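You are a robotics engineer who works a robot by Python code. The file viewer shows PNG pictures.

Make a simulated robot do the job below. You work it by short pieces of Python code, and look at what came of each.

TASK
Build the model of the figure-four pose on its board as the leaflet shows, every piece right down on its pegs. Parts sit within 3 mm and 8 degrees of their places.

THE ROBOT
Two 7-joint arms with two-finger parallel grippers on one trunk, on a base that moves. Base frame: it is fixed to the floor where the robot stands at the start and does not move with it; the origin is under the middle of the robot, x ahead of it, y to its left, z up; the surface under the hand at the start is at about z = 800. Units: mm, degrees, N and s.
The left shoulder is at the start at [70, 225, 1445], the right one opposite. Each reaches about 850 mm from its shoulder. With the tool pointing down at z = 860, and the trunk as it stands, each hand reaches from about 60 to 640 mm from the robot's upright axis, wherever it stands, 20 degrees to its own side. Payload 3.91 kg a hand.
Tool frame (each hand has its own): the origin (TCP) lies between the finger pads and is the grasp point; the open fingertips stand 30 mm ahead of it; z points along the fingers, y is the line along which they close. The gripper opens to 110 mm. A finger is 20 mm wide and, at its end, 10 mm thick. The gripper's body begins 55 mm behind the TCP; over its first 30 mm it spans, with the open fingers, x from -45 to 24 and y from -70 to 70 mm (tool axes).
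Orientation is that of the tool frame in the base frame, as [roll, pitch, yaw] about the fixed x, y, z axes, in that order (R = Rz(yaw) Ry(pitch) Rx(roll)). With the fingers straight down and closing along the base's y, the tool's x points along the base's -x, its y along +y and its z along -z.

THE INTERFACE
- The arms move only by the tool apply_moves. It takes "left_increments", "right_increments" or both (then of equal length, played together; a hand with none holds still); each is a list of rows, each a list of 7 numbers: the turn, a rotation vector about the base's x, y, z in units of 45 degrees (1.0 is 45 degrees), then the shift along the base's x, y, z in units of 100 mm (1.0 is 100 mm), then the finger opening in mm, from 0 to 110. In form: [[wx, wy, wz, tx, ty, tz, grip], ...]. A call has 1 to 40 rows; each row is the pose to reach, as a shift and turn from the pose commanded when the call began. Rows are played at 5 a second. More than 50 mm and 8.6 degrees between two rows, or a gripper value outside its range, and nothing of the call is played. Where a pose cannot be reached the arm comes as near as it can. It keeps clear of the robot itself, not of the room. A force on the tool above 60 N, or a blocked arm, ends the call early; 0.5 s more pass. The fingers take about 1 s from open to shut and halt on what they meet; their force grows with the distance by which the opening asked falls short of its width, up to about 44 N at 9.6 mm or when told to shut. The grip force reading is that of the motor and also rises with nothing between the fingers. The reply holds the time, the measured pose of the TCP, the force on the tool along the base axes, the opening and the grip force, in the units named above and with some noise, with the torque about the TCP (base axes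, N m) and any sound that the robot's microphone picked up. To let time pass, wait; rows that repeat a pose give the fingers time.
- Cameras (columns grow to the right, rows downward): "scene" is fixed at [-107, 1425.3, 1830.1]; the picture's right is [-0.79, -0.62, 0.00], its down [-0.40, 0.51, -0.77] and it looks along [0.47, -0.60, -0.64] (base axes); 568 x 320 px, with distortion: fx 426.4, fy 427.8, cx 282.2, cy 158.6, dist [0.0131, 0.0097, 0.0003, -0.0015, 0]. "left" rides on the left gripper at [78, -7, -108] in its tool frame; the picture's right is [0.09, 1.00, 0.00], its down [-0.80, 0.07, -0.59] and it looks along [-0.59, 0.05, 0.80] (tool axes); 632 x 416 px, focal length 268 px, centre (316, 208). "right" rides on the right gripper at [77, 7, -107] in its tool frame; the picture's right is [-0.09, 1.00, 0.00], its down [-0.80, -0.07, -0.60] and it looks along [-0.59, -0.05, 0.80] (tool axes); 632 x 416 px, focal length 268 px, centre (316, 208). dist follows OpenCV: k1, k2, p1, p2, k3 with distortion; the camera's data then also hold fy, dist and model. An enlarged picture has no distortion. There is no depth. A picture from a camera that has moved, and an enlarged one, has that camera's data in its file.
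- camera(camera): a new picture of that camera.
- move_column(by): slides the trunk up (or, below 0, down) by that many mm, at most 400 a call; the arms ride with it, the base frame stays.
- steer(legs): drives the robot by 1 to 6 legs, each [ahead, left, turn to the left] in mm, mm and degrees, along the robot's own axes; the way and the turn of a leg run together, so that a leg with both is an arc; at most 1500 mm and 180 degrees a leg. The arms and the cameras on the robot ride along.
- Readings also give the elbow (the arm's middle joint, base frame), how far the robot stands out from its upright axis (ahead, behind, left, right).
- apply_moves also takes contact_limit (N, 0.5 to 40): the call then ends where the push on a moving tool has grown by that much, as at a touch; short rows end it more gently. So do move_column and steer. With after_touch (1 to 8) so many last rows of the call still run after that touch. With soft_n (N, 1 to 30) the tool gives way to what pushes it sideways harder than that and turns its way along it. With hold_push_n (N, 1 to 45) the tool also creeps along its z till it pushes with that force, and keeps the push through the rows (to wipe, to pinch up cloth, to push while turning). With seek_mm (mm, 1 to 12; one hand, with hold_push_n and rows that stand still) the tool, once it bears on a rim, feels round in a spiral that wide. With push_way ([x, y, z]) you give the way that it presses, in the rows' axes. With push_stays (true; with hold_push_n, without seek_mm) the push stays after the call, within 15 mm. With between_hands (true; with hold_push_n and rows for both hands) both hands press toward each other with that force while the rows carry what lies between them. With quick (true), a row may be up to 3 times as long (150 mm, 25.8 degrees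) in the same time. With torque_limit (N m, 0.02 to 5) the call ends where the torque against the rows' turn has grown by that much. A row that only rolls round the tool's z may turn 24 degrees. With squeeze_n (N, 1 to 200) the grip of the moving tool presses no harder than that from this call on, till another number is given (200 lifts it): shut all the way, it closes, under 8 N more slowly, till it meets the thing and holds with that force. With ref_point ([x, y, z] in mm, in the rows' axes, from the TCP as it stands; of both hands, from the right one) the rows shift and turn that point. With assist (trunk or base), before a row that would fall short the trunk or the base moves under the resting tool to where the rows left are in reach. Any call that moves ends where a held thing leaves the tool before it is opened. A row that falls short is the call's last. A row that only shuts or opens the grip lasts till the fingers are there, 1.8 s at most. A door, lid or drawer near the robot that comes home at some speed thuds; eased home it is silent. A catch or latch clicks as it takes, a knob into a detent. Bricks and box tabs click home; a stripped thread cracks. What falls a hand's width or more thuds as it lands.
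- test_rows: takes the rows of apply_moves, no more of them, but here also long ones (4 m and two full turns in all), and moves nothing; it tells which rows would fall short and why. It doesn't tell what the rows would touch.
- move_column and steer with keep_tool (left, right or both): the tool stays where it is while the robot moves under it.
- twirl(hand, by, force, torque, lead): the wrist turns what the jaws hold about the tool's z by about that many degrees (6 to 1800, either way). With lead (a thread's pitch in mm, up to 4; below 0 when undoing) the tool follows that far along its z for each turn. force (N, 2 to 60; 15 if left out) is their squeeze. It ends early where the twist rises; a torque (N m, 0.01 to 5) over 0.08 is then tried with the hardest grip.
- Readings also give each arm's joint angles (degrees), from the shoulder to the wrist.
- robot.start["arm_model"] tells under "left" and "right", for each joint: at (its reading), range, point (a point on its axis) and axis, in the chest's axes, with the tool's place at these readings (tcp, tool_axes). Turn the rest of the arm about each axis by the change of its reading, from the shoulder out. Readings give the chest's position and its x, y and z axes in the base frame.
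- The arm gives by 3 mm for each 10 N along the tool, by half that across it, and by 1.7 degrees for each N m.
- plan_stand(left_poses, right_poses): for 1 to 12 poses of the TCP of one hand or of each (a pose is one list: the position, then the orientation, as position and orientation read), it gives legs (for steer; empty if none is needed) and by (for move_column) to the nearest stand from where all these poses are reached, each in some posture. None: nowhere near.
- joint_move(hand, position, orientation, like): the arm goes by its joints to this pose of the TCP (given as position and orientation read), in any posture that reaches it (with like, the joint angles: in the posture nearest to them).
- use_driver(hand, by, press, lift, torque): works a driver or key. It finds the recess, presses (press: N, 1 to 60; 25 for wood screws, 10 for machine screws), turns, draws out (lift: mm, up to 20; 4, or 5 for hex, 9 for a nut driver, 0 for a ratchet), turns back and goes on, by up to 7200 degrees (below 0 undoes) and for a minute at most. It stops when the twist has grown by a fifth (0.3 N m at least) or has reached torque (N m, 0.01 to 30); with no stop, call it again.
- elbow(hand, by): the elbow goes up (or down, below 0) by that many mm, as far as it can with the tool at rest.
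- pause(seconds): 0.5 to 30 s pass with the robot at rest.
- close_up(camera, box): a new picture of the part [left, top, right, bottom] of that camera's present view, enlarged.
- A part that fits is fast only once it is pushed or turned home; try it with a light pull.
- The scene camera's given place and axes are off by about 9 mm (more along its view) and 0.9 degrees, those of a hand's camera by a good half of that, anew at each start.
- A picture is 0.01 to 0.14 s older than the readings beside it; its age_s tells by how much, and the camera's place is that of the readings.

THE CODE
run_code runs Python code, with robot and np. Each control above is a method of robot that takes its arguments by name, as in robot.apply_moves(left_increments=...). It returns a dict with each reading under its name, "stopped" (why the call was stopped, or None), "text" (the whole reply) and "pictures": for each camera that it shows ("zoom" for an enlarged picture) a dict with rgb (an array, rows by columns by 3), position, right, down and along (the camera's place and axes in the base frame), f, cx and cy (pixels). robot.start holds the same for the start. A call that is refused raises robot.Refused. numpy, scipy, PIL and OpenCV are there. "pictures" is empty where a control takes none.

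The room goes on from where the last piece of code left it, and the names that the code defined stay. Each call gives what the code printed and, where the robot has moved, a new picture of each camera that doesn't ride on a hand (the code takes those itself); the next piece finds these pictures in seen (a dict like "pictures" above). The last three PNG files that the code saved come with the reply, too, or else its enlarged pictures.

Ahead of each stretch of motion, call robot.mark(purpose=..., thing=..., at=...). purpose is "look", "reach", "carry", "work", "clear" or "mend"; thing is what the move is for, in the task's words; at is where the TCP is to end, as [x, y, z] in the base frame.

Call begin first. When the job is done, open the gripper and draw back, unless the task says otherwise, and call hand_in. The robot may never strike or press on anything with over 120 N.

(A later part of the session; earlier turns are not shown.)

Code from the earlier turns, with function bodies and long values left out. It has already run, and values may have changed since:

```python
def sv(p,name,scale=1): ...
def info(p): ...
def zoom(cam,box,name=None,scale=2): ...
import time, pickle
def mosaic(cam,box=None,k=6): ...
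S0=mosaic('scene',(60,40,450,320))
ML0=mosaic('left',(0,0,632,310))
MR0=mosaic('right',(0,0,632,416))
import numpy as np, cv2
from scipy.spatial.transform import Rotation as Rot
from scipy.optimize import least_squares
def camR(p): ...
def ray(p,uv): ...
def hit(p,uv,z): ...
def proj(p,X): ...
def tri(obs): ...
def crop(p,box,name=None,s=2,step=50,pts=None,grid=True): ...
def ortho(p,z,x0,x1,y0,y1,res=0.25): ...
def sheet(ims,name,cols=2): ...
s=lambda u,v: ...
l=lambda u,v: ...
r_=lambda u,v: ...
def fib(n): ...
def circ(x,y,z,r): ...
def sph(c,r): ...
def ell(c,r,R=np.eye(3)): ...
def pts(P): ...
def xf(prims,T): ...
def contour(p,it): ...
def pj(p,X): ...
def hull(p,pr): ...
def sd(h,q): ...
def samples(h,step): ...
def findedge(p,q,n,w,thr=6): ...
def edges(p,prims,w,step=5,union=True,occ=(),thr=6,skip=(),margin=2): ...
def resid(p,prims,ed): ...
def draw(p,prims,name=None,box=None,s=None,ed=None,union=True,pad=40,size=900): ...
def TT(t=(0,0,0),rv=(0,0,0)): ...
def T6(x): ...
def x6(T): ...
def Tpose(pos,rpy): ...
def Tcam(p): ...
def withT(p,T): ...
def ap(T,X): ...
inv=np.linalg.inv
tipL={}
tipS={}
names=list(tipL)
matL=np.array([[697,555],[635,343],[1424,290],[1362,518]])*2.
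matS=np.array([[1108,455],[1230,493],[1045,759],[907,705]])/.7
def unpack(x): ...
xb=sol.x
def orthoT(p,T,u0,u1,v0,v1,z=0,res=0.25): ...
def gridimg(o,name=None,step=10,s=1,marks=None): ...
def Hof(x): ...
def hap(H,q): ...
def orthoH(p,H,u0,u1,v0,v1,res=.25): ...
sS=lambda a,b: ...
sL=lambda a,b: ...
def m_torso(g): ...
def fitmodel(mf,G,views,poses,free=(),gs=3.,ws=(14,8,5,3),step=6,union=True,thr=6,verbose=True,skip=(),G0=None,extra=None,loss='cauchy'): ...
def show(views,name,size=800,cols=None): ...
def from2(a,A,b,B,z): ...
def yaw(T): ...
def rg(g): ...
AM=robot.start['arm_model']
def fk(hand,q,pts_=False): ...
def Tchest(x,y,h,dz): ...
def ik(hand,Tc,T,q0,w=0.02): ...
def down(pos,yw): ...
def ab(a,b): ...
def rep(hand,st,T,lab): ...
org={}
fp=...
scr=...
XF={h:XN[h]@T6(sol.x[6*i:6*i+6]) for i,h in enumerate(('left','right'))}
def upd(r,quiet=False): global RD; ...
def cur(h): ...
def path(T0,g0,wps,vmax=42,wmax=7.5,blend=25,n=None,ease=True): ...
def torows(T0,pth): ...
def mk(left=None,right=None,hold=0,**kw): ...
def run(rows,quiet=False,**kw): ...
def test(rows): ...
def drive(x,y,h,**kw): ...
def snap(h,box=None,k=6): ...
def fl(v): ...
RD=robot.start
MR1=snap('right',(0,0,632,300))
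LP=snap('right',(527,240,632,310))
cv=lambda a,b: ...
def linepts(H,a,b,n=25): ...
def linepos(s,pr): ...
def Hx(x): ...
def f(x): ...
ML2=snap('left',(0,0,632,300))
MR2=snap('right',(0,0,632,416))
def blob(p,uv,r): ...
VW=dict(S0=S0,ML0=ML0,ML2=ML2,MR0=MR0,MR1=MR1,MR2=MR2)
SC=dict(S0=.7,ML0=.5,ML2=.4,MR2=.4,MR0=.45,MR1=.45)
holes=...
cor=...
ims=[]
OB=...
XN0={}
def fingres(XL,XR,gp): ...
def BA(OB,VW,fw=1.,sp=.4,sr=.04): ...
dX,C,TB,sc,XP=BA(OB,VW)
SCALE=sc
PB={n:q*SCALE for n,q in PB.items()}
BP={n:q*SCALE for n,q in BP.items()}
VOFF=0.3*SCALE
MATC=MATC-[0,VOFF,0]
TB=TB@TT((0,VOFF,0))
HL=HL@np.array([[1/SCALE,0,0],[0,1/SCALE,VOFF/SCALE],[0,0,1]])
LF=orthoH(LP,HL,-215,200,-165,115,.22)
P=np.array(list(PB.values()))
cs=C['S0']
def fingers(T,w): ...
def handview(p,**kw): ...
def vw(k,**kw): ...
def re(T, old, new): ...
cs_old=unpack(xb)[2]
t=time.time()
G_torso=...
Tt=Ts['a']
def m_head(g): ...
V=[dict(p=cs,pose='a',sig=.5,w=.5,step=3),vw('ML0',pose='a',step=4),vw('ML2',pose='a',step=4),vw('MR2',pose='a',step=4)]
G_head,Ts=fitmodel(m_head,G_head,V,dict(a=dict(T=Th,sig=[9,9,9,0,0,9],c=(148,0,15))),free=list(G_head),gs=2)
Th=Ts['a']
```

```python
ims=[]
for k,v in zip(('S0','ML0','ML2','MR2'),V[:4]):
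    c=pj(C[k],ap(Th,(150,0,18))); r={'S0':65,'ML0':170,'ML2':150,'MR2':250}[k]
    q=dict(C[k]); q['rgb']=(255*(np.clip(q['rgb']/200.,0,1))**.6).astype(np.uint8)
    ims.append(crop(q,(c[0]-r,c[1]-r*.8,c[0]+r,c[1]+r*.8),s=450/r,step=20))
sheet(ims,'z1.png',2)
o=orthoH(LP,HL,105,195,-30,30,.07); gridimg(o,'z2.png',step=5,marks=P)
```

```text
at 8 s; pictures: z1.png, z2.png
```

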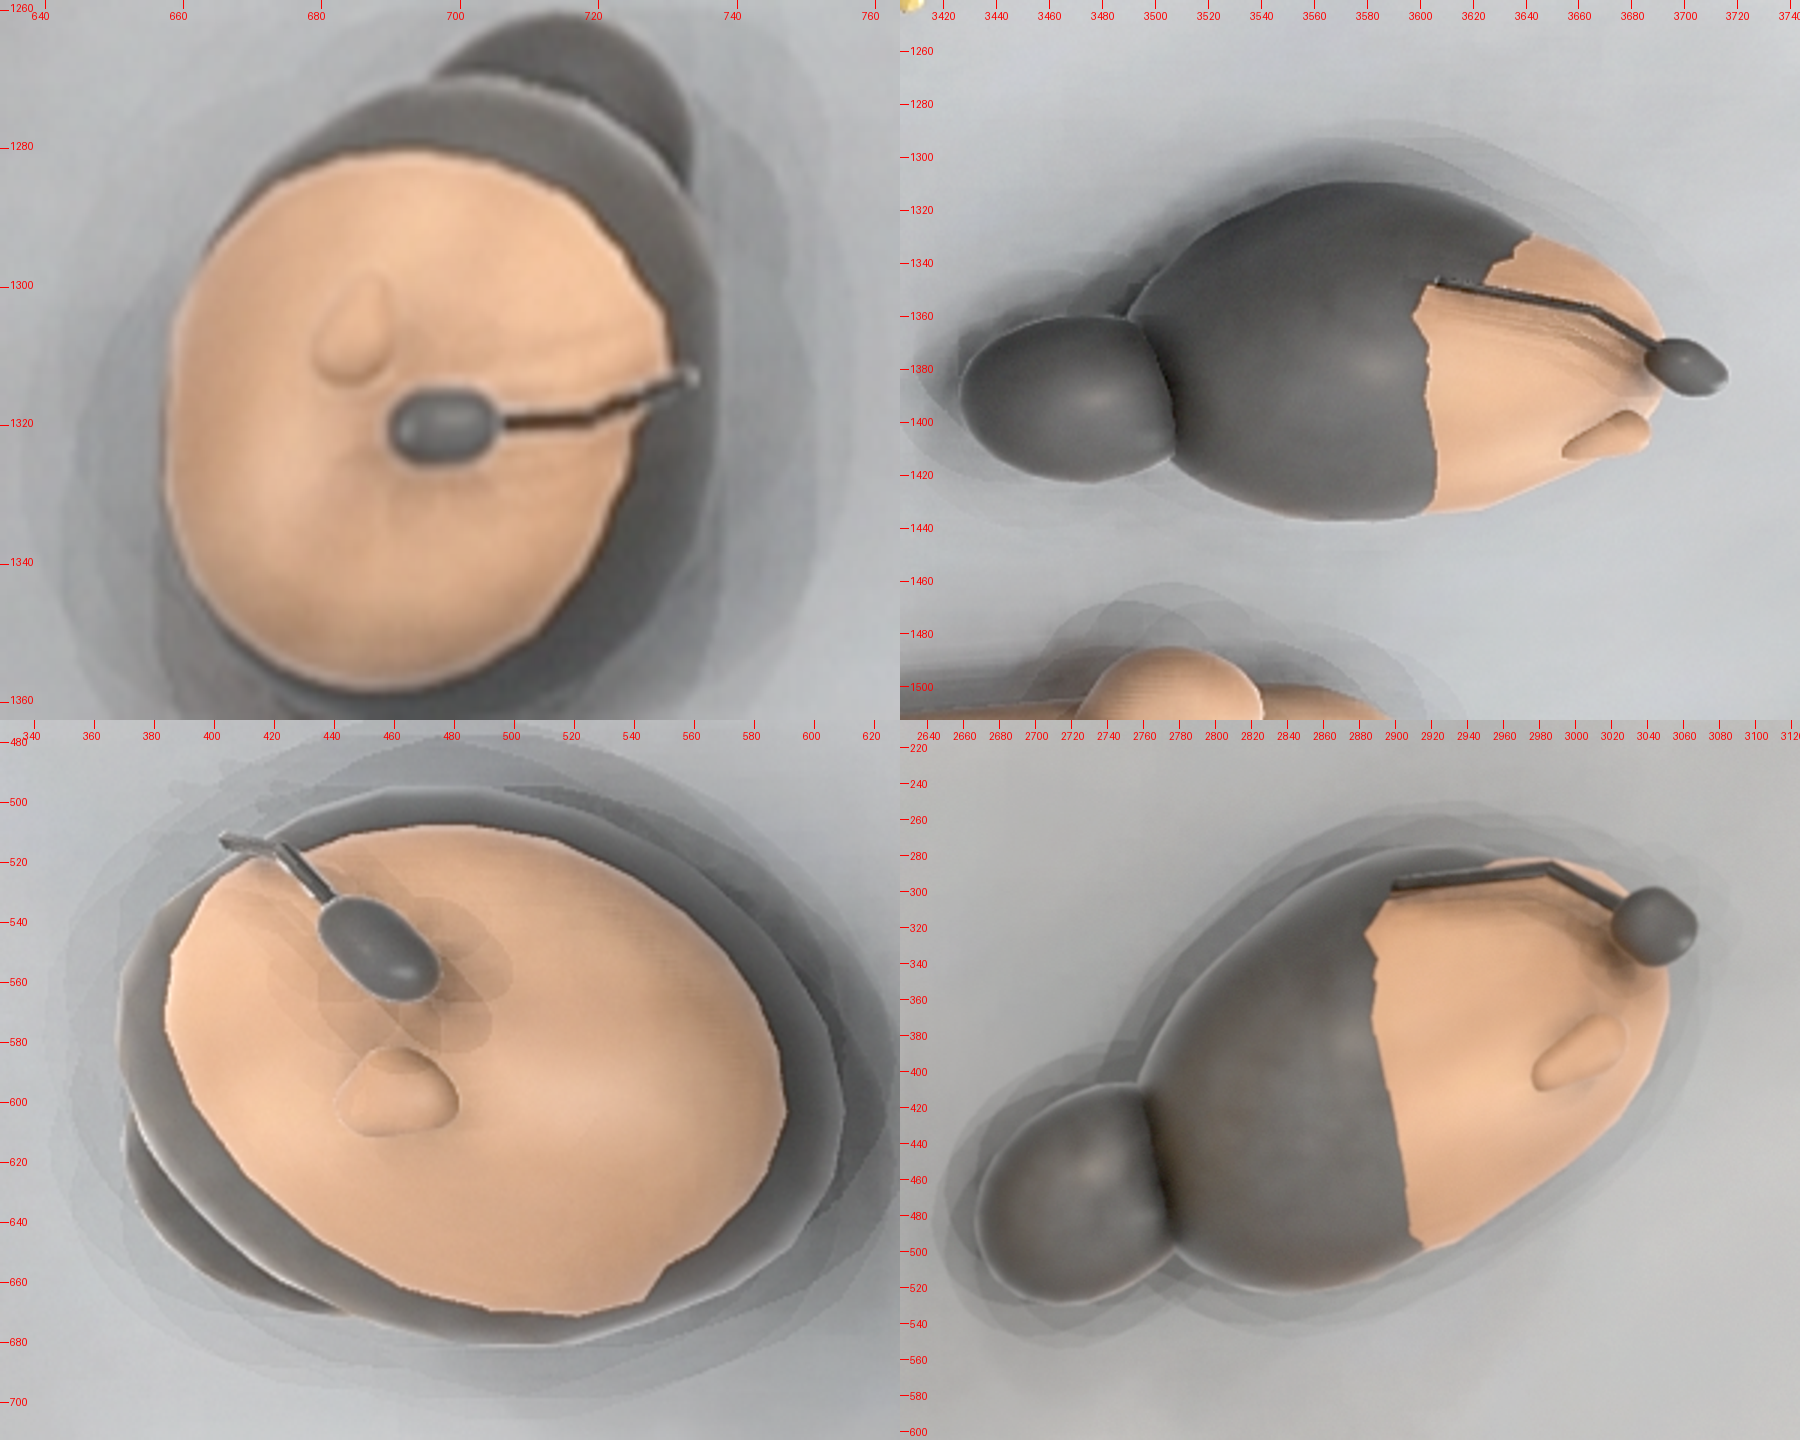

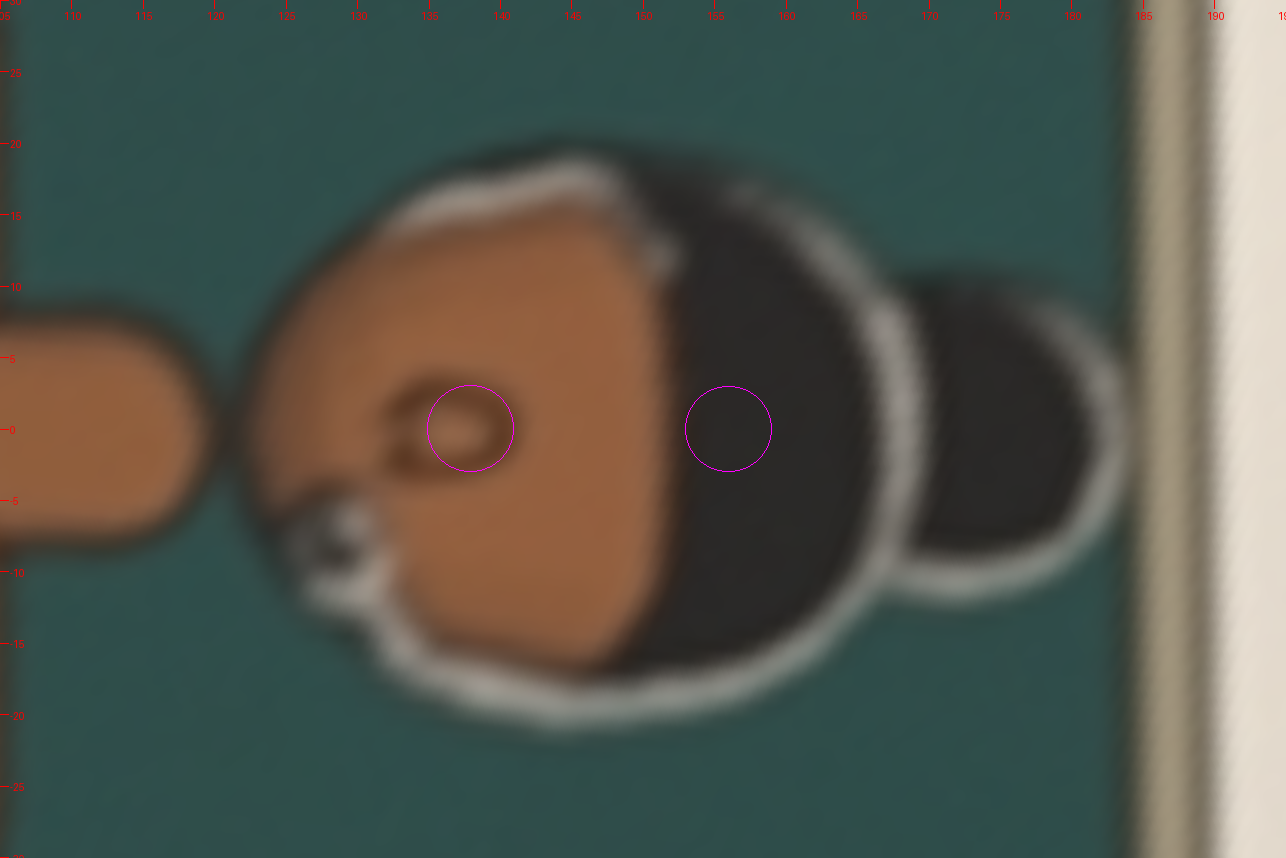

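```python
def m_head(g):
    return [[sph([g['fu'],0,g['fz']],g['fr']),sph([g['cu'],0,g['cz']],g['cr'])],[sph([g['hu'],0,g['hz']],g['hr']),sph([g['iu'],0,g['iz']],g['ir'])],[sph([g['bu'],0,g['bz']],g['br'])],
            [sph([g['mu']+s*g['md'],g['mv']-s*g['me'],g['mz']-s*g['mf']],g['mr']) for s in(1,-1)]]
G_head=dict(fu=146,fz=19,fr=18,cu=135,cz=23,cr=12.5,hu=150,hz=17,hr=19,iu=144,iz=16,ir=19,bu=172.7,bz=10.5,br=10.3,mu=128.8,mv=-8,mz=37,mr=2.7,md=.5,me=1.2,mf=.3)
keys=('S0','ML0','ML2','MR2'); conv={}
for i,k in enumerate(keys):
    c=pj(C[k],ap(Th,(150,0,18))); r={'S0':65,'ML0':170,'ML2':150,'MR2':250}[k]
    conv[k]=(np.array([int(c[0]-r),int(c[1]-r*.8)])-.5,450/r,np.array([(i%2)*900,(i//2)*720]))
cvh=lambda k,q:(np.array(q,float)-conv[k][2])/conv[k][1]+conv[k][0]
man={'S0':{0:[(166,430),(170,340),(185,555),(240,640),(370,692),(470,670),(545,622)],1:[(215,245),(300,140),(450,80),(560,98),(670,180),(720,330),(715,450)],2:[(450,55),(550,13),(640,48),(692,140)]},
'ML0':{0:[(1560,247),(1620,283),(1655,322),(1530,490),(1470,509),(1580,466)],1:[(1140,295),(1230,213),(1350,181),(1450,198),(1520,229),(1200,477),(1290,513),(1400,517)],2:[(1080,316),(990,347),(960,400),(1000,455),(1090,481),(1160,465)]},
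'ML2':{1:[(310,825),(420,787),(560,808),(700,880),(810,995),(845,1105),(800,1235),(670,1310),(520,1346),(380,1322),(240,1240),(150,1130),(118,1010),(160,915)],2:[(127,1180),(180,1255),(290,1310)]},
'MR2':{0:[(1668,995),(1650,1075),(1590,1142),(1500,1207),(1570,860)],1:[(1150,1058),(1220,960),(1330,880),(1440,847),(1200,1262),(1290,1290),(1400,1260)],2:[(1110,1083),(1020,1125),(978,1215),(1020,1290),(1100,1300),(1165,1255)]}}
mic=dict(S0=(443,427),ML0=(1686,367),ML2=(379,948),MR2=(1654,926)); nose=dict(S0=(352,350),ML0=(1628,430),ML2=(415,1090),MR2=(1600,1042))
Xm=tri([(C[k],cvh(k,mic[k])) for k in keys]);Xn=tri([(C[k],cvh(k,nose[k])) for k in keys]);print(Xm,Xn)
fr=[k for k in G_head if k[0]!='m' and k!='bu']
def f(x):
    g=dict(G_head);g.update(zip(fr,x[6:]));T=Th@TT((150,0,18))@T6(x[:6])@TT((-150,0,-18));pr=xf(m_head(g),T);r=[]
    for k in keys:
        for j,q in man[k].items(): r+=list(sd(hull(C[k],pr[j]),cvh(k,q))*(2 if k=='S0' else 1))
    return np.r_[r,(x[6:]-[G_head[k] for k in fr])/2,x[2]/.5,x[3]/20,x[4]/.01,ap(inv(T),Xn[0])[1]/.2]
sol=least_squares(f,np.r_[np.zeros(6),[G_head[k] for k in fr]],diff_step=None,x_scale=1.,jac='3-point',loss='soft_l1'); x=sol.x
G_head.update(zip(fr,x[6:])); Th=Th@TT((150,0,18))@T6(x[:6])@TT((-150,0,-18)); print(x[:6],rg(G_head),sol.fun.std(),ap(inv(Th),Xm[0]),ap(inv(Th),Xn[0]))
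G_head.update(zip(('mu','mv','mz'),ap(inv(Th),Xm[0])))
V=[dict(p=cs,pose='a',sig=.5,w=.5,step=3),vw('ML0',pose='a',step=4),vw('ML2',pose='a',step=4),vw('MR2',pose='a',step=4)]
G_head,Ts=fitmodel(m_head,G_head,V,dict(a=dict(T=Th,sig=[9,9,.3,0,0,9],c=(148,0,15))),free=[k for k in G_head if k!='bu'],gs=1,ws=(3,2.5))
Th=Ts['a']; print(rg(G_head),x6(Th),Rot.from_matrix(Th[:3,:3]).as_euler('xyz',degrees=True))
V.append(dict(p=LF,prims=m_head(G_head),ed=None)); show(V,'z2.png',600)
```

```text
(array([ 612.5 , 1005.44,  831.97]), [0.19661428223928526, 0.2323775598361509, 0.30025857563823977, 0.10635617765149748]) (array([ 622.38, 1005.29,  832.31]), [0.03620357348037531, 0.06474605533180831, 0.08116676541527813, 0.0567510287283535])
[ 1.34  0.68 -0.06  0.73 -0.   -2.22] {'fu': 146.7, 'fz': 19.54, 'fr': 18.35, 'cu': 137.73, 'cz': 21.73, 'cr': 15.41, 'hu': 150.35, 'hz': 17.69, 'hr': 18.48, 'iu': 144.07, 'iz': 14.34, 'ir': 18.94, 'bu': 172.7, 'bz': 10.75, 'br': 10.63, 'mu': 128.8, 'mv': -8.0, 'mz': 37.0, 'mr': 2.7, 'md': 0.5, 'me': 1.2, 'mf': 0.3} 1.1043327265628318 [128.93  -8.01  37.33] [134.63   0.06  37.56]
  n 66 med|r| 0.55 mean -0.55 >2px 0.03
  n 135 med|r| 0.40 mean -0.05 >2px 0.00
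  n 134 med|r| 0.54 mean 0.22 >2px 0.04
  n 203 med|r| 0.34 mean 0.05 >2px 0.02
  sd [0.05 0.02 0.24 0.09]
{'fu': 145.7, 'fz': 19.72, 'fr': 18.15, 'cu': 137.91, 'cz': 22.05, 'cr': 15.59, 'hu': 150.45, 'hz': 17.94, 'hr': 18.27, 'iu': 143.94, 'iz': 14.5, 'ir': 19.03, 'bu': 172.7, 'bz': 10.53, 'br': 10.45, 'mu': 128.84, 'mv': -7.9, 'mz': 37.4, 'mr': 2.74, 'md': 0.61, 'me': 1.04, 'mf': 0.19} [ 546.57 1116.33  794.85    0.68   -0.34  -55.5 ] [  0.73   0.01 -55.5 ]
at 8 s; pictures: z2.png
```

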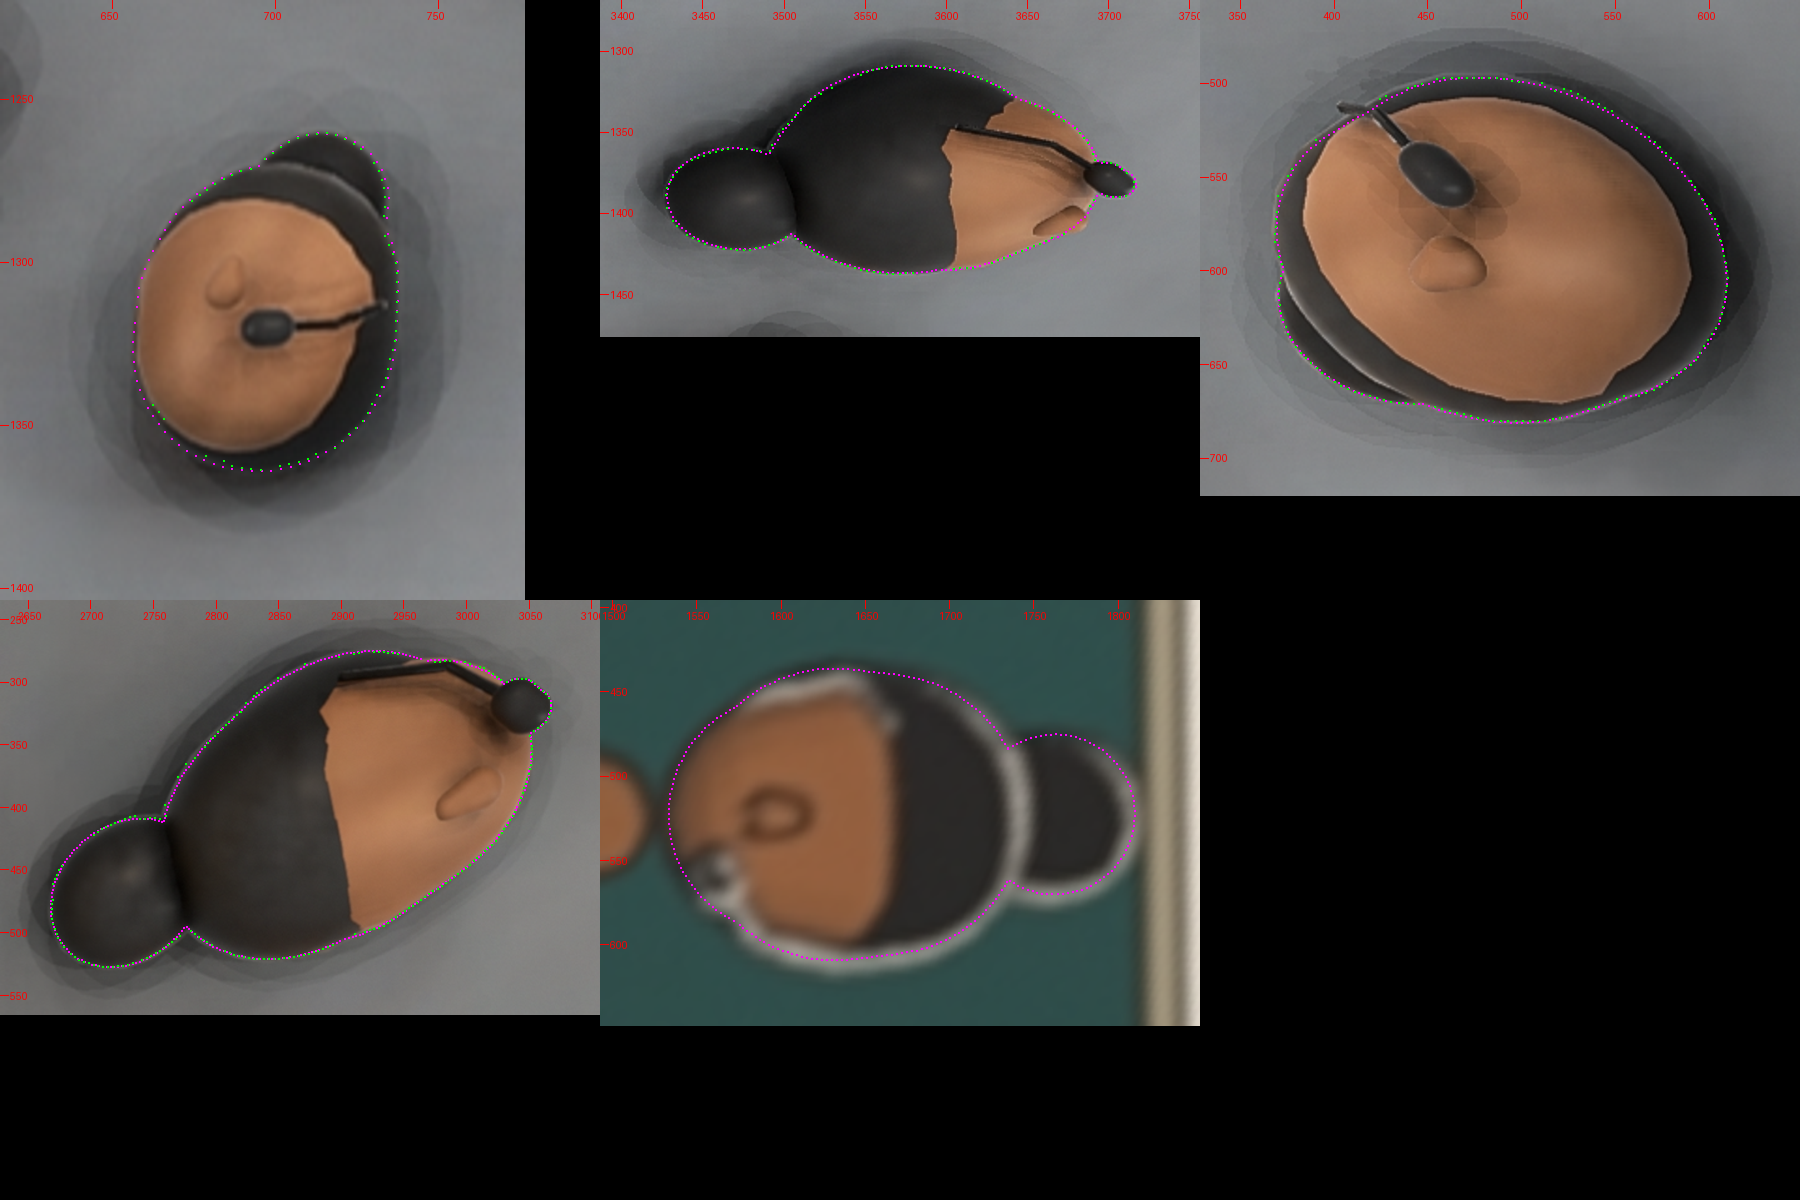

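```python
Th=TT(ap(Th,(147,0,0)),(0,0,-55.5))@TT((-147,0,0))
FLIP=Tpose((0,0,0),(180,0,0))
def grasp(Tp,u,v,ztip,yw=0): return Tp@TT((u,v,ztip+30),(0,0,yw))@FLIP
def up(T,dz): return TT((0,0,dz))@T
Gt=grasp(Tt,36,0,3); Gh=grasp(Th,147,0,5); print(Gt[:3,3],yaw(Gt),Gh[:3,3],yaw(Gh))
test(mk(left=[(up(Gt,120+70),70),(up(Gt,120),70)]))
test(mk(right=[(up(Gh,120+90),60),(up(Gh,120),60)]))
x,y,h=RD['robot x, y, heading']; Tc=Tchest(x,y,h,0)
def swivel(hand,Tc,T,n=14):
    out=[]; rng=np.random.default_rng(0); rg_=np.array(AM[hand]['range'])
    for i in range(n):
        q0=np.array([rng.uniform(-20,90),rng.uniform(-10,90),rng.uniform(-130,30),rng.uniform(40,110),rng.uniform(-70,30),rng.uniform(-100,20),rng.uniform(-120,120)])
        q,e,m,el=ik(hand,Tc,T,q0,w=.002)
        if e<1: out.append((el[2],q,m,el))
    for z,q,m,el in sorted(out,key=lambda a:a[0]): print('   ',np.round(q).astype(int),'m %.0f'%m,np.round(el).astype(int))
print('left torso'); swivel('left',Tc,up(Gt,120))
print('right head'); swivel('right',Tc,up(Gh,120))
```

```text
[ 765.21 1033.68  828.12] -167.7716553021878 [629.84 995.19 829.82] -55.5
15 rows: left hand would fall short: row 7, 8, 9, 10, 11, 12, 13, 14, 15 (row 7: joint 1, 2 at its end (1 is at the shoulder); short by 29.0 mm and 0.0 degrees; another posture of the arm reaches the last pose; with assist the robot looks for a place from which the rows are in reach)
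23 rows: right hand would fall short: row 2, 3, 4, 5, 6, 7, 8, 9, 10, 11, 12, 13, 14, 15, 16, 17, 18, 19, 20, 21, 22, 23 (row 2: the arm would meet the robot's body; short by 5.0 mm and 3.0 degrees; another posture of the arm reaches the last pose; with assist the robot looks for a place from which the rows are in reach)
left torso
    [ 37  -7  -9  43  -1 -80  17] m 16 [ 414 1055 1219]
    [ 37  -7  -9  43  -2 -80  18] m 16 [ 415 1056 1219]
    [ 37 -10  -8  42  15 -79   1] m 13 [ 417 1042 1222]
    [ 38  -5 -11  41 -17 -79  32] m 18 [ 419 1068 1223]
    [ 54   0 -33  20 -54 -57  74] m 18 [ 470 1092 1285]
    [ 56   0 -35  18 -55 -55  75] m 16 [ 473 1091 1290]
    [ 58  -1 -40  14 -57 -50  78] m 12 [ 480 1086 1301]
    [ 60  -2 -43  11 -58 -47  79] m 9 [ 484 1081 1308]
    [ 61  -3 -45   9 -58 -45  80] m 7 [ 486 1077 1312]
    [ 62  -3 -46   7 -58 -43  80] m 5 [ 489 1073 1317]
right head
    [ 22 -16 -35  58 -10 -86 -69] m 7 [ 392  730 1187]
    [ 26 -15 -34  55 -32 -84 -48] m 8 [ 410  727 1194]
    [ 29 -14 -34  52 -43 -82 -37] m 9 [ 423  727 1201]
    [ 42 -13 -48  41 -66 -65  -8] m 10 [ 473  731 1240]
    [ 43 -13 -50  40 -67 -62  -5] m 10 [ 477  731 1244]
    [ 51 -13 -66  37 -71 -46   7] m 10 [ 497  737 1270]
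    [ 53 -13 -70  36 -71 -42   9] m 10 [ 501  739 1277]
    [ 55 -13 -76  36 -72 -36  13] m 10 [ 506  741 1285]
    [ 57 -13 -81  36 -71 -32  15] m 10 [ 509  743 1291]
    [ 59 -14 -87  37 -71 -25  19] m 9 [ 514  746 1301]
    [ 61 -14 -91  37 -70 -22  21] m 9 [ 516  748 1305]
    [  64  -15 -100   39  -69  -13   27] m 8 [ 521  752 1318]
    [  68  -16 -110   41  -66   -4   33] m 7 [ 525  758 1334]
at 8 s; pictures: scene
```

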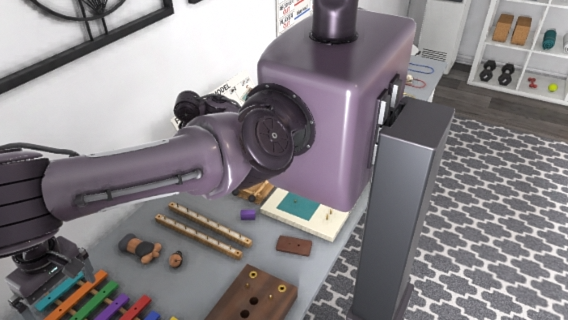

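```python
def rpy(T): return fl(Rot.from_matrix(T[:3,:3]).as_euler('xyz',degrees=True))
Tpre=up(Gt,130+65)
q,e,m,el=ik('left',Tc,Tpre,[42,8,-30,55,-45,-72,60],w=.01); print(q,e,m,el)
q0=np.array(RD['left_joint angles'])
for t in np.linspace(0,1,9):
    T,Pj=fk('left',q0+(q-q0)*t,True); T=Tc@T; print(T[:3,3].round(),T[:3,2].round(2),ap(Tc,Pj[3]).round())
q2,e,m,el=ik('left',Tc,up(Gt,130),q,w=.01); print(q2,e,m,el)
```

```text
[ 42.72  -3.02  -5.04  46.11 -55.56 -88.4   65.23] 0.00016313209151508422 19.978235239506844 [ 435.69 1080.45 1239.69]
[ 514. 1303. 1109.] [ 0.  0. -1.] [ 274. 1350. 1526.]
[ 548. 1391. 1125.] [ 0.24  0.12 -0.96] [ 217. 1365. 1480.]
[ 553. 1459. 1118.] [ 0.34  0.24 -0.91] [ 183. 1363. 1415.]
[ 552. 1490. 1080.] [ 0.34  0.31 -0.89] [ 178. 1346. 1343.]
[ 565. 1472. 1024.] [ 0.29  0.3  -0.91] [ 202. 1314. 1277.]
[ 604. 1406.  972.] [ 0.22  0.22 -0.95] [ 251. 1270. 1227.]
[ 663. 1301.  949.] [ 0.15  0.1  -0.98] [ 315. 1214. 1203.]
[ 723. 1171.  966.] [ 0.07  0.01 -1.  ] [ 381. 1150. 1208.]
[ 765. 1034. 1023.] [ 0.  0. -1.] [ 436. 1080. 1240.]
[ 43.53  -0.96 -15.27  35.82 -41.56 -74.98  56.31] 0.002459289745774765 22.039610664511383 [ 437.35 1088.03 1242.14]
at 8 s; pictures: none, as the robot has not moved
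```

```python
robot.mark(purpose='reach',thing='torso',at=fl(Gt[:3,3]))
upd(robot.joint_move(hand='left',position=fl(Tpre[:3,3]),orientation=rpy(Tpre),like=fl([43,0,-12,46,-55,-84,66])))
upd(robot.move_column(by=-130))
ML3=snap('left',(130,0,500,270)); sv(ML3,'z1.png',.5)
print(ML3['rep']@inv(XN0['left']))
```

```text
t 12.9 stopped: None | base [180.3, 836.9, 8.3] trunk [-940.0, 0.0]
  left [766.6, 1033.8, 1023.8] [179.9, 0.1, -167.9] F [0.7, 0.5, 0.7] M [0.02, 0.01, 0.01] w 109.7 0.0 q [ 41  -3  -5  48 -56 -89  65] el [ 432 1080 1234]
  right [682.8, 819.4, 1037.7] [-179.8, 0.0, -169.3] F [0.3, 0.2, -0.4] M [0.01, 0.04, 0.0] w 98.0 0.0 q [  12   -7  -10   90  -21 -104   30] el [ 359  678 1159]
t 15.1 stopped: None | base [180.3, 836.9, 8.3] trunk [-810.0, 130.0]
  left [765.7, 1033.9, 894.4] [179.9, 0.1, -167.8] F [0.0, 1.1, -0.6] M [-0.02, -0.05, 0.01] w 109.7 0.0 q [ 42  -3  -5  48 -56 -89  66] el [ 436 1082 1104]
  right [683.8, 818.8, 906.9] [-179.9, 0.0, -169.3] F [0.6, 0.8, 0.1] M [0.0, 0.03, 0.02] w 98.0 0.1 q [  12   -7  -11   90  -21 -104   30] el [ 360  678 1031]
[[  -0.98   -0.21    0.    765.8 ]
 [  -0.21    0.98    0.   1034.23]
 [  -0.      0.     -1.    896.06]
 [   0.      0.      0.      1.  ]]
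at 15 s; pictures: scene, z1.png
```

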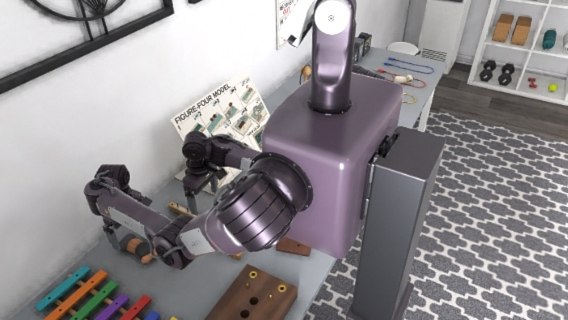

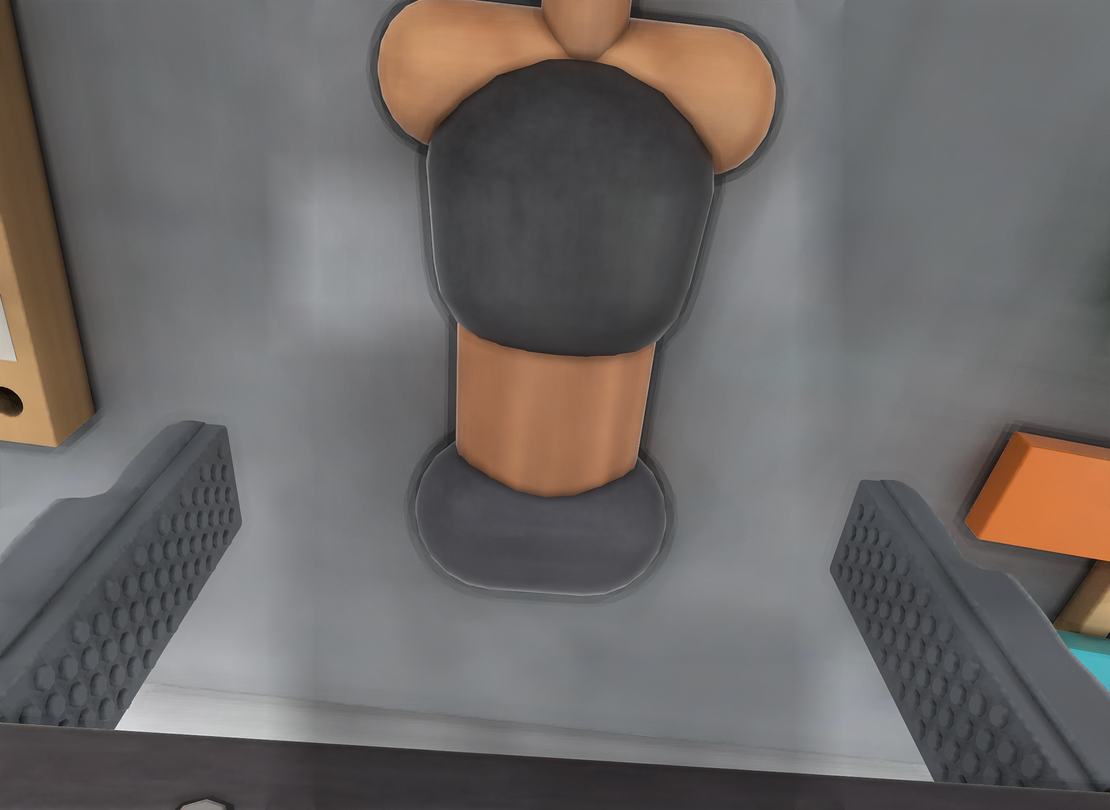

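```python
def toolof(p): return p['rep']@inv(XN0[p['hand']])
def rp(T): return np.r_[T[:3,3],Rot.from_matrix(T[:3,:3]).as_euler('xyz',degrees=True)]
V=[handview(ML3,pose='a',step=12,w=2)]
_,Ts=fitmodel(m_torso,G_torso,V,dict(a=dict(T=Tt,sig=[5,5,5,0,0,5],c=(50,0,15))))
print(rp(Tt),rp(Ts['a'])); Tt3=Ts['a']; show(V,'z1.png',900)
```

```text
n 256 med|r| 1.25 mean 0.03 >2px 0.34
  sd [0.02 0.01 0.04 0.02]
[ 800.4  1041.31  795.12    0.      0.   -167.77] [ 798.97 1042.12  799.23    0.      0.   -168.01]
at 15 s; pictures: z1.png
```

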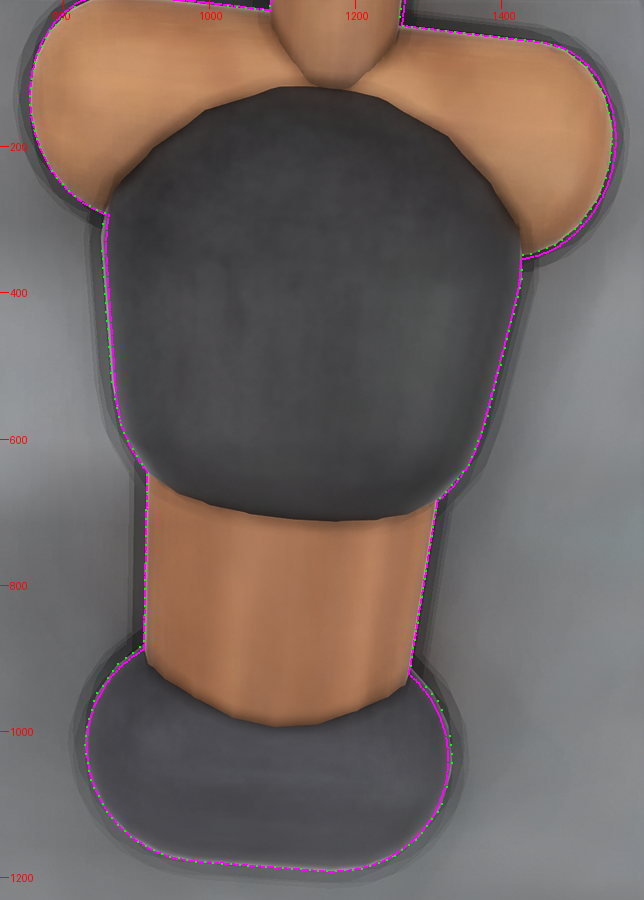

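```python
ML3=snap('left',(0,0,632,270),k=6); MR3=snap('right',(0,0,632,270),k=6); VW.update(ML3=ML3,MR3=MR3)
ims=[]
for k in('ML3','MR3'):
    c=handview(VW[k])['p']
    for n in('r1f','r2f','orange','teal','green','lfc'):
        q=pj(c,XP[n])
        if 20<q[0]<3772 and 20<q[1]<1500:
            ims.append(crop(VW[k],(q[0]-60,q[1]-60,q[0]+60,q[1]+60),s=3,pts=q,step=20)); print(k,n,q)
sheet(ims,'z1.png',4); sv(MR3,'z2.png',.35)
```

```text
ML3 r1f [196.38 722.12]
ML3 r2f [794.95 802.96]
ML3 orange [3053.23 1037.09]
ML3 teal [2875.59 1361.31]
ML3 green [3400.88  610.9 ]
MR3 lfc [1301.02 1116.49]
at 15 s; pictures: z1.png, z2.png
```

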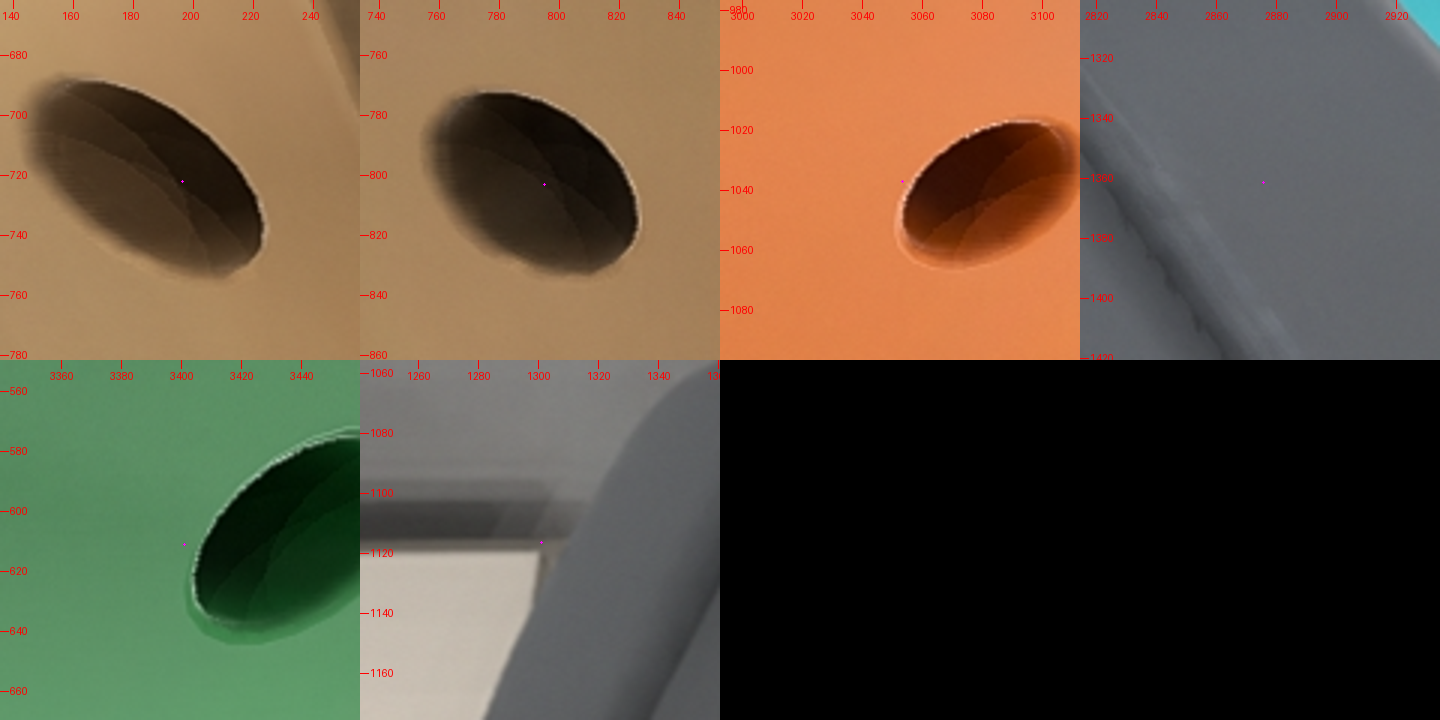

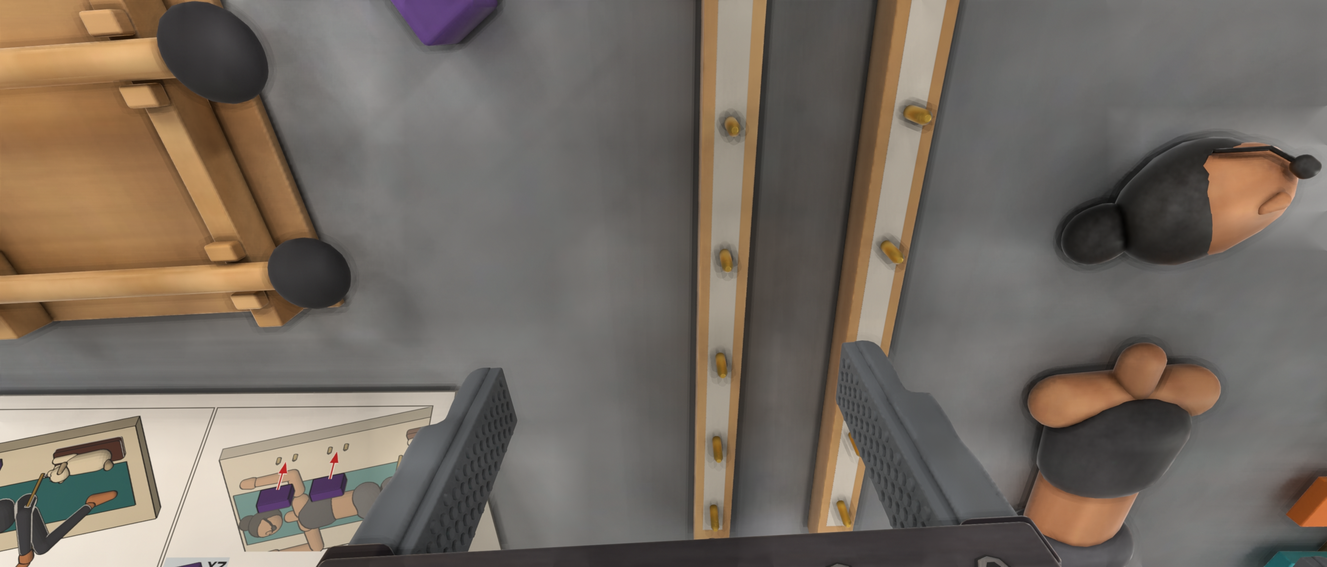

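```python
def setcur(p):   # the camera's place is less noisy than the TCP reading
    T=toolof(p); RD[p['hand']+'_position']=fl(T[:3,3]); RD[p['hand']+'_orientation']=rpy(T)
def fresh(*hs):
    for h in hs or('left','right'):
        p=robot.camera(camera=h)['pictures'][h]; p=dict(p,hand=h,rep=Tcam(p)); setcur(p)
def ok(rows):
    t=robot.test_rows(**rows)['text']; print(len(list(rows.values())[0]),'rows:',t); return 'short' not in t
def shut(rows,h,g,n=1):
    k=h+'_increments'; rows=dict(rows)
    for kk in rows: rows[kk]=rows[kk]+[rows[kk][-1][:6]+[float(g) if kk==k else rows[kk][-1][6]]]*n
    return rows
fresh()
Gt=grasp(Tt3,36,0,3)
rows=shut(mk(left=[(up(Gt,22),66),(Gt,66)],vmax=22,hold=1),'left',30)
if ok(rows): run(rows)
```

```text
7 rows: every row is in reach
t 17.4 stopped: None | base [180.3, 836.9, 8.3] trunk [-810.0, 130.0]
  left [764.4, 1034.3, 829.7] [179.8, 0.0, -167.9] F [-0.6, -0.7, 2.8] M [0.08, -0.14, 0.03] w 42.6 43.8 q [ 43   0 -17  37 -44 -75  60] el [ 434 1093 1110]
  right [683.9, 818.1, 908.1] [-179.9, -0.1, -169.2] F [-0.4, 0.3, 0.7] M [0.0, -0.02, -0.06] w 98.0 0.1 q [  12   -7  -11   90  -21 -104   30] el [ 360  678 1031]
  >> ["left joints allow a turn about the tool's z of: [260.0, -180.0]"]
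at 17 s; pictures: scene
```

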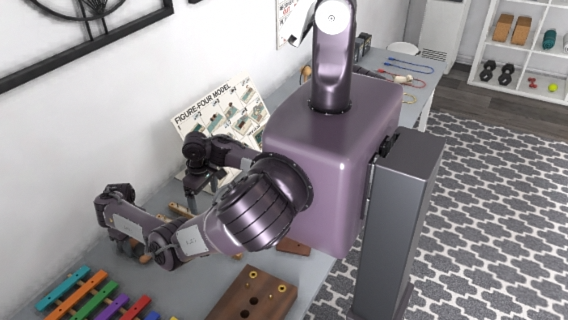

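```python
ML4=snap('left',(150,0,480,270)); fresh()
V=[handview(ML4,pose='a',step=14,w=3)]
_,Ts=fitmodel(m_torso,G_torso,V,dict(a=dict(T=Tt3,sig=[5,5,5,1,1,5],c=(50,0,15))))
print(rp(Tt3),rp(Ts['a'])); Tt4=Ts['a']; show(V,'z1.png',900); print('tool in part',rp(inv(Tt4)@toolof(ML4)))
V=[handview(MR3,pose='a',step=8,w=2)]
_,Ts=fitmodel(m_head,G_head,V,dict(a=dict(T=Th,sig=[3,3,2,0,0,1],c=(147,0,15)))); print(rp(Th),rp(Ts['a']))
Gh=grasp(Th,147,0,5)
L_=[(up(cur('left'),55),30),(down([541,1274,900],-150),30)]
for mid in ([660,900,905],[650,940,900]):
  for yw in(-169,-150):
    R_=[(down(mid,yw),90),(up(Gh,70),62)]
    print(mid,yw); ok(mk(left=L_,right=R_))
```

```text
n 194 med|r| 0.55 mean 0.15 >2px 0.12
  sd [0.02 0.02 0.13 0.09 0.19 0.02]
[ 798.97 1042.12  799.23    0.      0.   -168.01] [ 807.78 1044.46  803.99    0.12    5.11 -168.12]
tool in part [ 39.83   0.16  28.85 179.59  -4.93   0.23]
  n 212 med|r| 0.89 mean 0.02 >2px 0.19
  sd [0.07 0.06 0.1  0.07]
[ 546.58 1116.34  794.82    0.      0.    -55.5 ] [ 544.64 1114.8   796.82    0.      0.    -54.93]
[660, 900, 905] -169
23 rows: left hand would fall short: row 16, 17, 18, 19, 20, 21, 22, 23 (row 16: the arm would meet the robot's body; short by 14.0 mm and 1.0 degrees; another posture of the arm reaches the last pose; with assist the robot looks for a place from which the rows are in reach)
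right hand would fall short: row 3, 4, 5, 6, 7, 8, 9, 10, 11, 12, 13, 14, 15, 16, 17, 18, 19, 20, 21, 22, 23 (row 3: the arm would meet the robot's body; short by 9.0 mm and 0.0 degrees; another posture of the arm reaches the last pose; with assist the robot looks for a place from which the rows are in reach)
[660, 900, 905] -150
20 rows: left hand would fall short: row 14, 15, 16, 17, 18, 19, 20 (row 14: the arm would meet the robot's body; short by 18.0 mm and 1.0 degrees; another posture of the arm reaches the last pose; with assist the robot looks for a place from which the rows are in reach)
right hand would fall short: row 3, 4, 5, 6, 7, 8, 9, 10, 11, 12, 13, 14, 15, 16, 17, 18, 19, 20 (row 3: the arm would meet the robot's body; short by 26.0 mm and 6.0 degrees; another posture of the arm reaches the last pose; with assist the robot looks for a place from which the rows are in reach)
[650, 940, 900] -169
24 rows: left hand would fall short: row 17, 18, 19, 20, 21, 22, 23, 24 (row 17: the arm would meet the robot's body; short by 19.0 mm and 1.0 degrees; another posture of the arm reaches the last pose; with assist the robot looks for a place from which the rows are in reach)
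right hand would fall short: row 4, 5, 6, 7, 8, 9, 10, 11, 12, 13, 14, 15, 16, 17, 18, 19, 20, 21, 22, 23, 24 (row 4: the arm would meet the robot's body; short by 24.0 mm and 0.0 degrees; another posture of the arm reaches the last pose; with assist the robot looks for a place from which the rows are in reach)
[650, 940, 900] -150
21 rows: left hand would fall short: row 15, 16, 17, 18, 19, 20, 21 (row 15: the arm would meet the robot's body; short by 24.0 mm and 1.0 degrees; another posture of the arm reaches the last pose; with assist the robot looks for a place from which the rows are in reach)
right hand would fall short: row 3, 4, 5, 6, 7, 8, 9, 10, 11, 12, 13, 14, 15, 16, 17, 18, 19, 20, 21 (row 3: the arm would meet the robot's body; short by 24.0 mm and 4.0 degrees; another posture of the arm reaches the last pose; with assist the robot looks for a place from which the rows are in reach)
at 17 s; pictures: scene, z1.png
```

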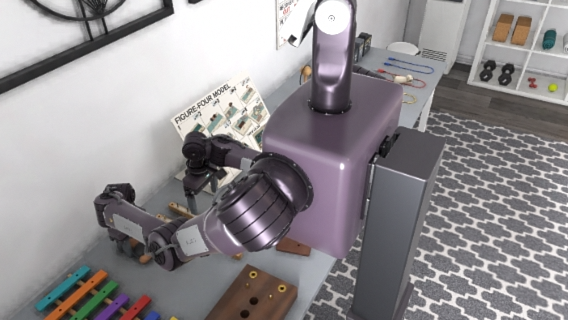

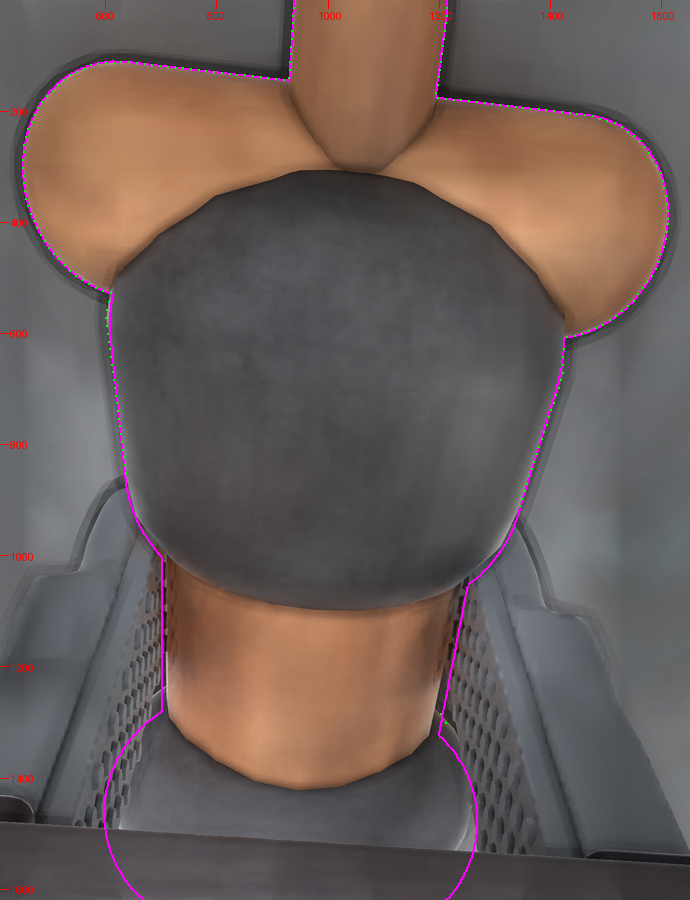

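```python
V=[handview(ML4,pose='a',step=14,w=3,skip=(0,1,2))]
_,Ts=fitmodel(m_torso,G_torso,V,dict(a=dict(T=Tt3,sig=[5,5,5,1,0,5],c=(93,0,12))))
Tt4=Ts['a']; print(rp(Tt4),'tool in part',rp(inv(Tt4)@toolof(ML4)))
V=[handview(ML3,pose='a',step=14,w=3,skip=(0,1,2))]
_,Ts=fitmodel(m_torso,G_torso,V,dict(a=dict(T=Tt3,sig=[5,5,5,1,0,5],c=(93,0,12)))); print(rp(Ts['a']))
def jac(hand,q):
    T0=fk(hand,q); J=np.zeros((6,7))
    for i in range(7):
        d=np.array(q,float); d[i]+=.01; T=fk(hand,d); J[:3,i]=(T[:3,3]-T0[:3,3])/.01; J[3:,i]=np.degrees(Rot.from_matrix(T[:3,:3]@T0[:3,:3].T).as_rotvec())/.01
    return T0,J
def follow(hand,q,Tc,Ts_,sub=2):
    q=np.array(q,float); out=[]
    for T in Ts_:
        Tl=inv(Tc)@T
        for it in range(4):
            T0,J=jac(hand,q); e=np.r_[Tl[:3,3]-T0[:3,3],np.degrees(Rot.from_matrix(Tl[:3,:3]@T0[:3,:3].T).as_rotvec())]
            W=np.diag([1,1,1,5,5,5]); q=q+np.linalg.solve(J.T@W@W@J+np.eye(7)*.05,J.T@W@W@e)
        out.append(q.copy())
    return np.array(out)
qa=[42,-3,-5,48,-56,-89,66]; T0=fk('left',qa)
print(follow('left',qa,np.eye(4),[up(T0,-z) for z in range(8,65,8)])[-1],RD['left_joint angles'])
qa=robot.start['right_joint angles']; T0=fk('right',qa)
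print(follow('right',qa,np.eye(4),[TT((-10*s_,-4.5*s_,14.6*s_))@T0@TT((0,0,0),(0,0,-2.4*s_)) for s_ in(.5,1)])[-1],RD['right_joint angles'])
```

```text
n 135 med|r| 1.67 mean 0.06 >2px 0.47
  sd [0.01 0.02 0.08 0.16 0.02]
[ 806.33 1044.28  795.76   -0.54   -0.   -168.09] tool in part [  40.78   -0.11   33.41 -179.72    0.17    0.19]
  n 75 med|r| 0.25 mean 0.05 >2px 0.00
  sd [0.02 0.03 0.08 0.33 0.04]
[ 798.96 1042.39  797.75   -0.09    0.   -167.74]
[ 43.53  -0.14 -16.55  37.21 -45.   -74.55  60.58] [42.9, -0.4, -16.6, 37.4, -44.4, -74.6, 59.6]
[  11.69   -6.49  -12.3    90.92  -15.35 -104.06   25.88] [12.0, -7.3, -10.6, 90.2, -20.7, -104.2, 29.7]
at 17 s; pictures: none, as the robot has not moved
```

```python
MR4=snap('right',(440,120,632,280)); 
print(rp(toolof(ML4)),rp(toolof(MR3)),rp(toolof(MR4)))
a=draw(handview(MR3)['p'],xf(m_torso(G_torso),Tt),box=(2640,720,3792,1620),s=.8); b=draw(handview(MR4)['p'],xf(m_torso(G_torso),Tt),box=(0,0,1152,900),s=.8)
sheet([a,b],'z1.png')
```

```text
[ 766.47 1035.66  829.17  179.73    0.18 -167.9 ] [ 682.31  818.35  909.01 -179.82   -0.09 -169.33] [ 682.77  818.55  908.48 -179.81   -0.11 -169.31]
at 17 s; pictures: z1.png
```

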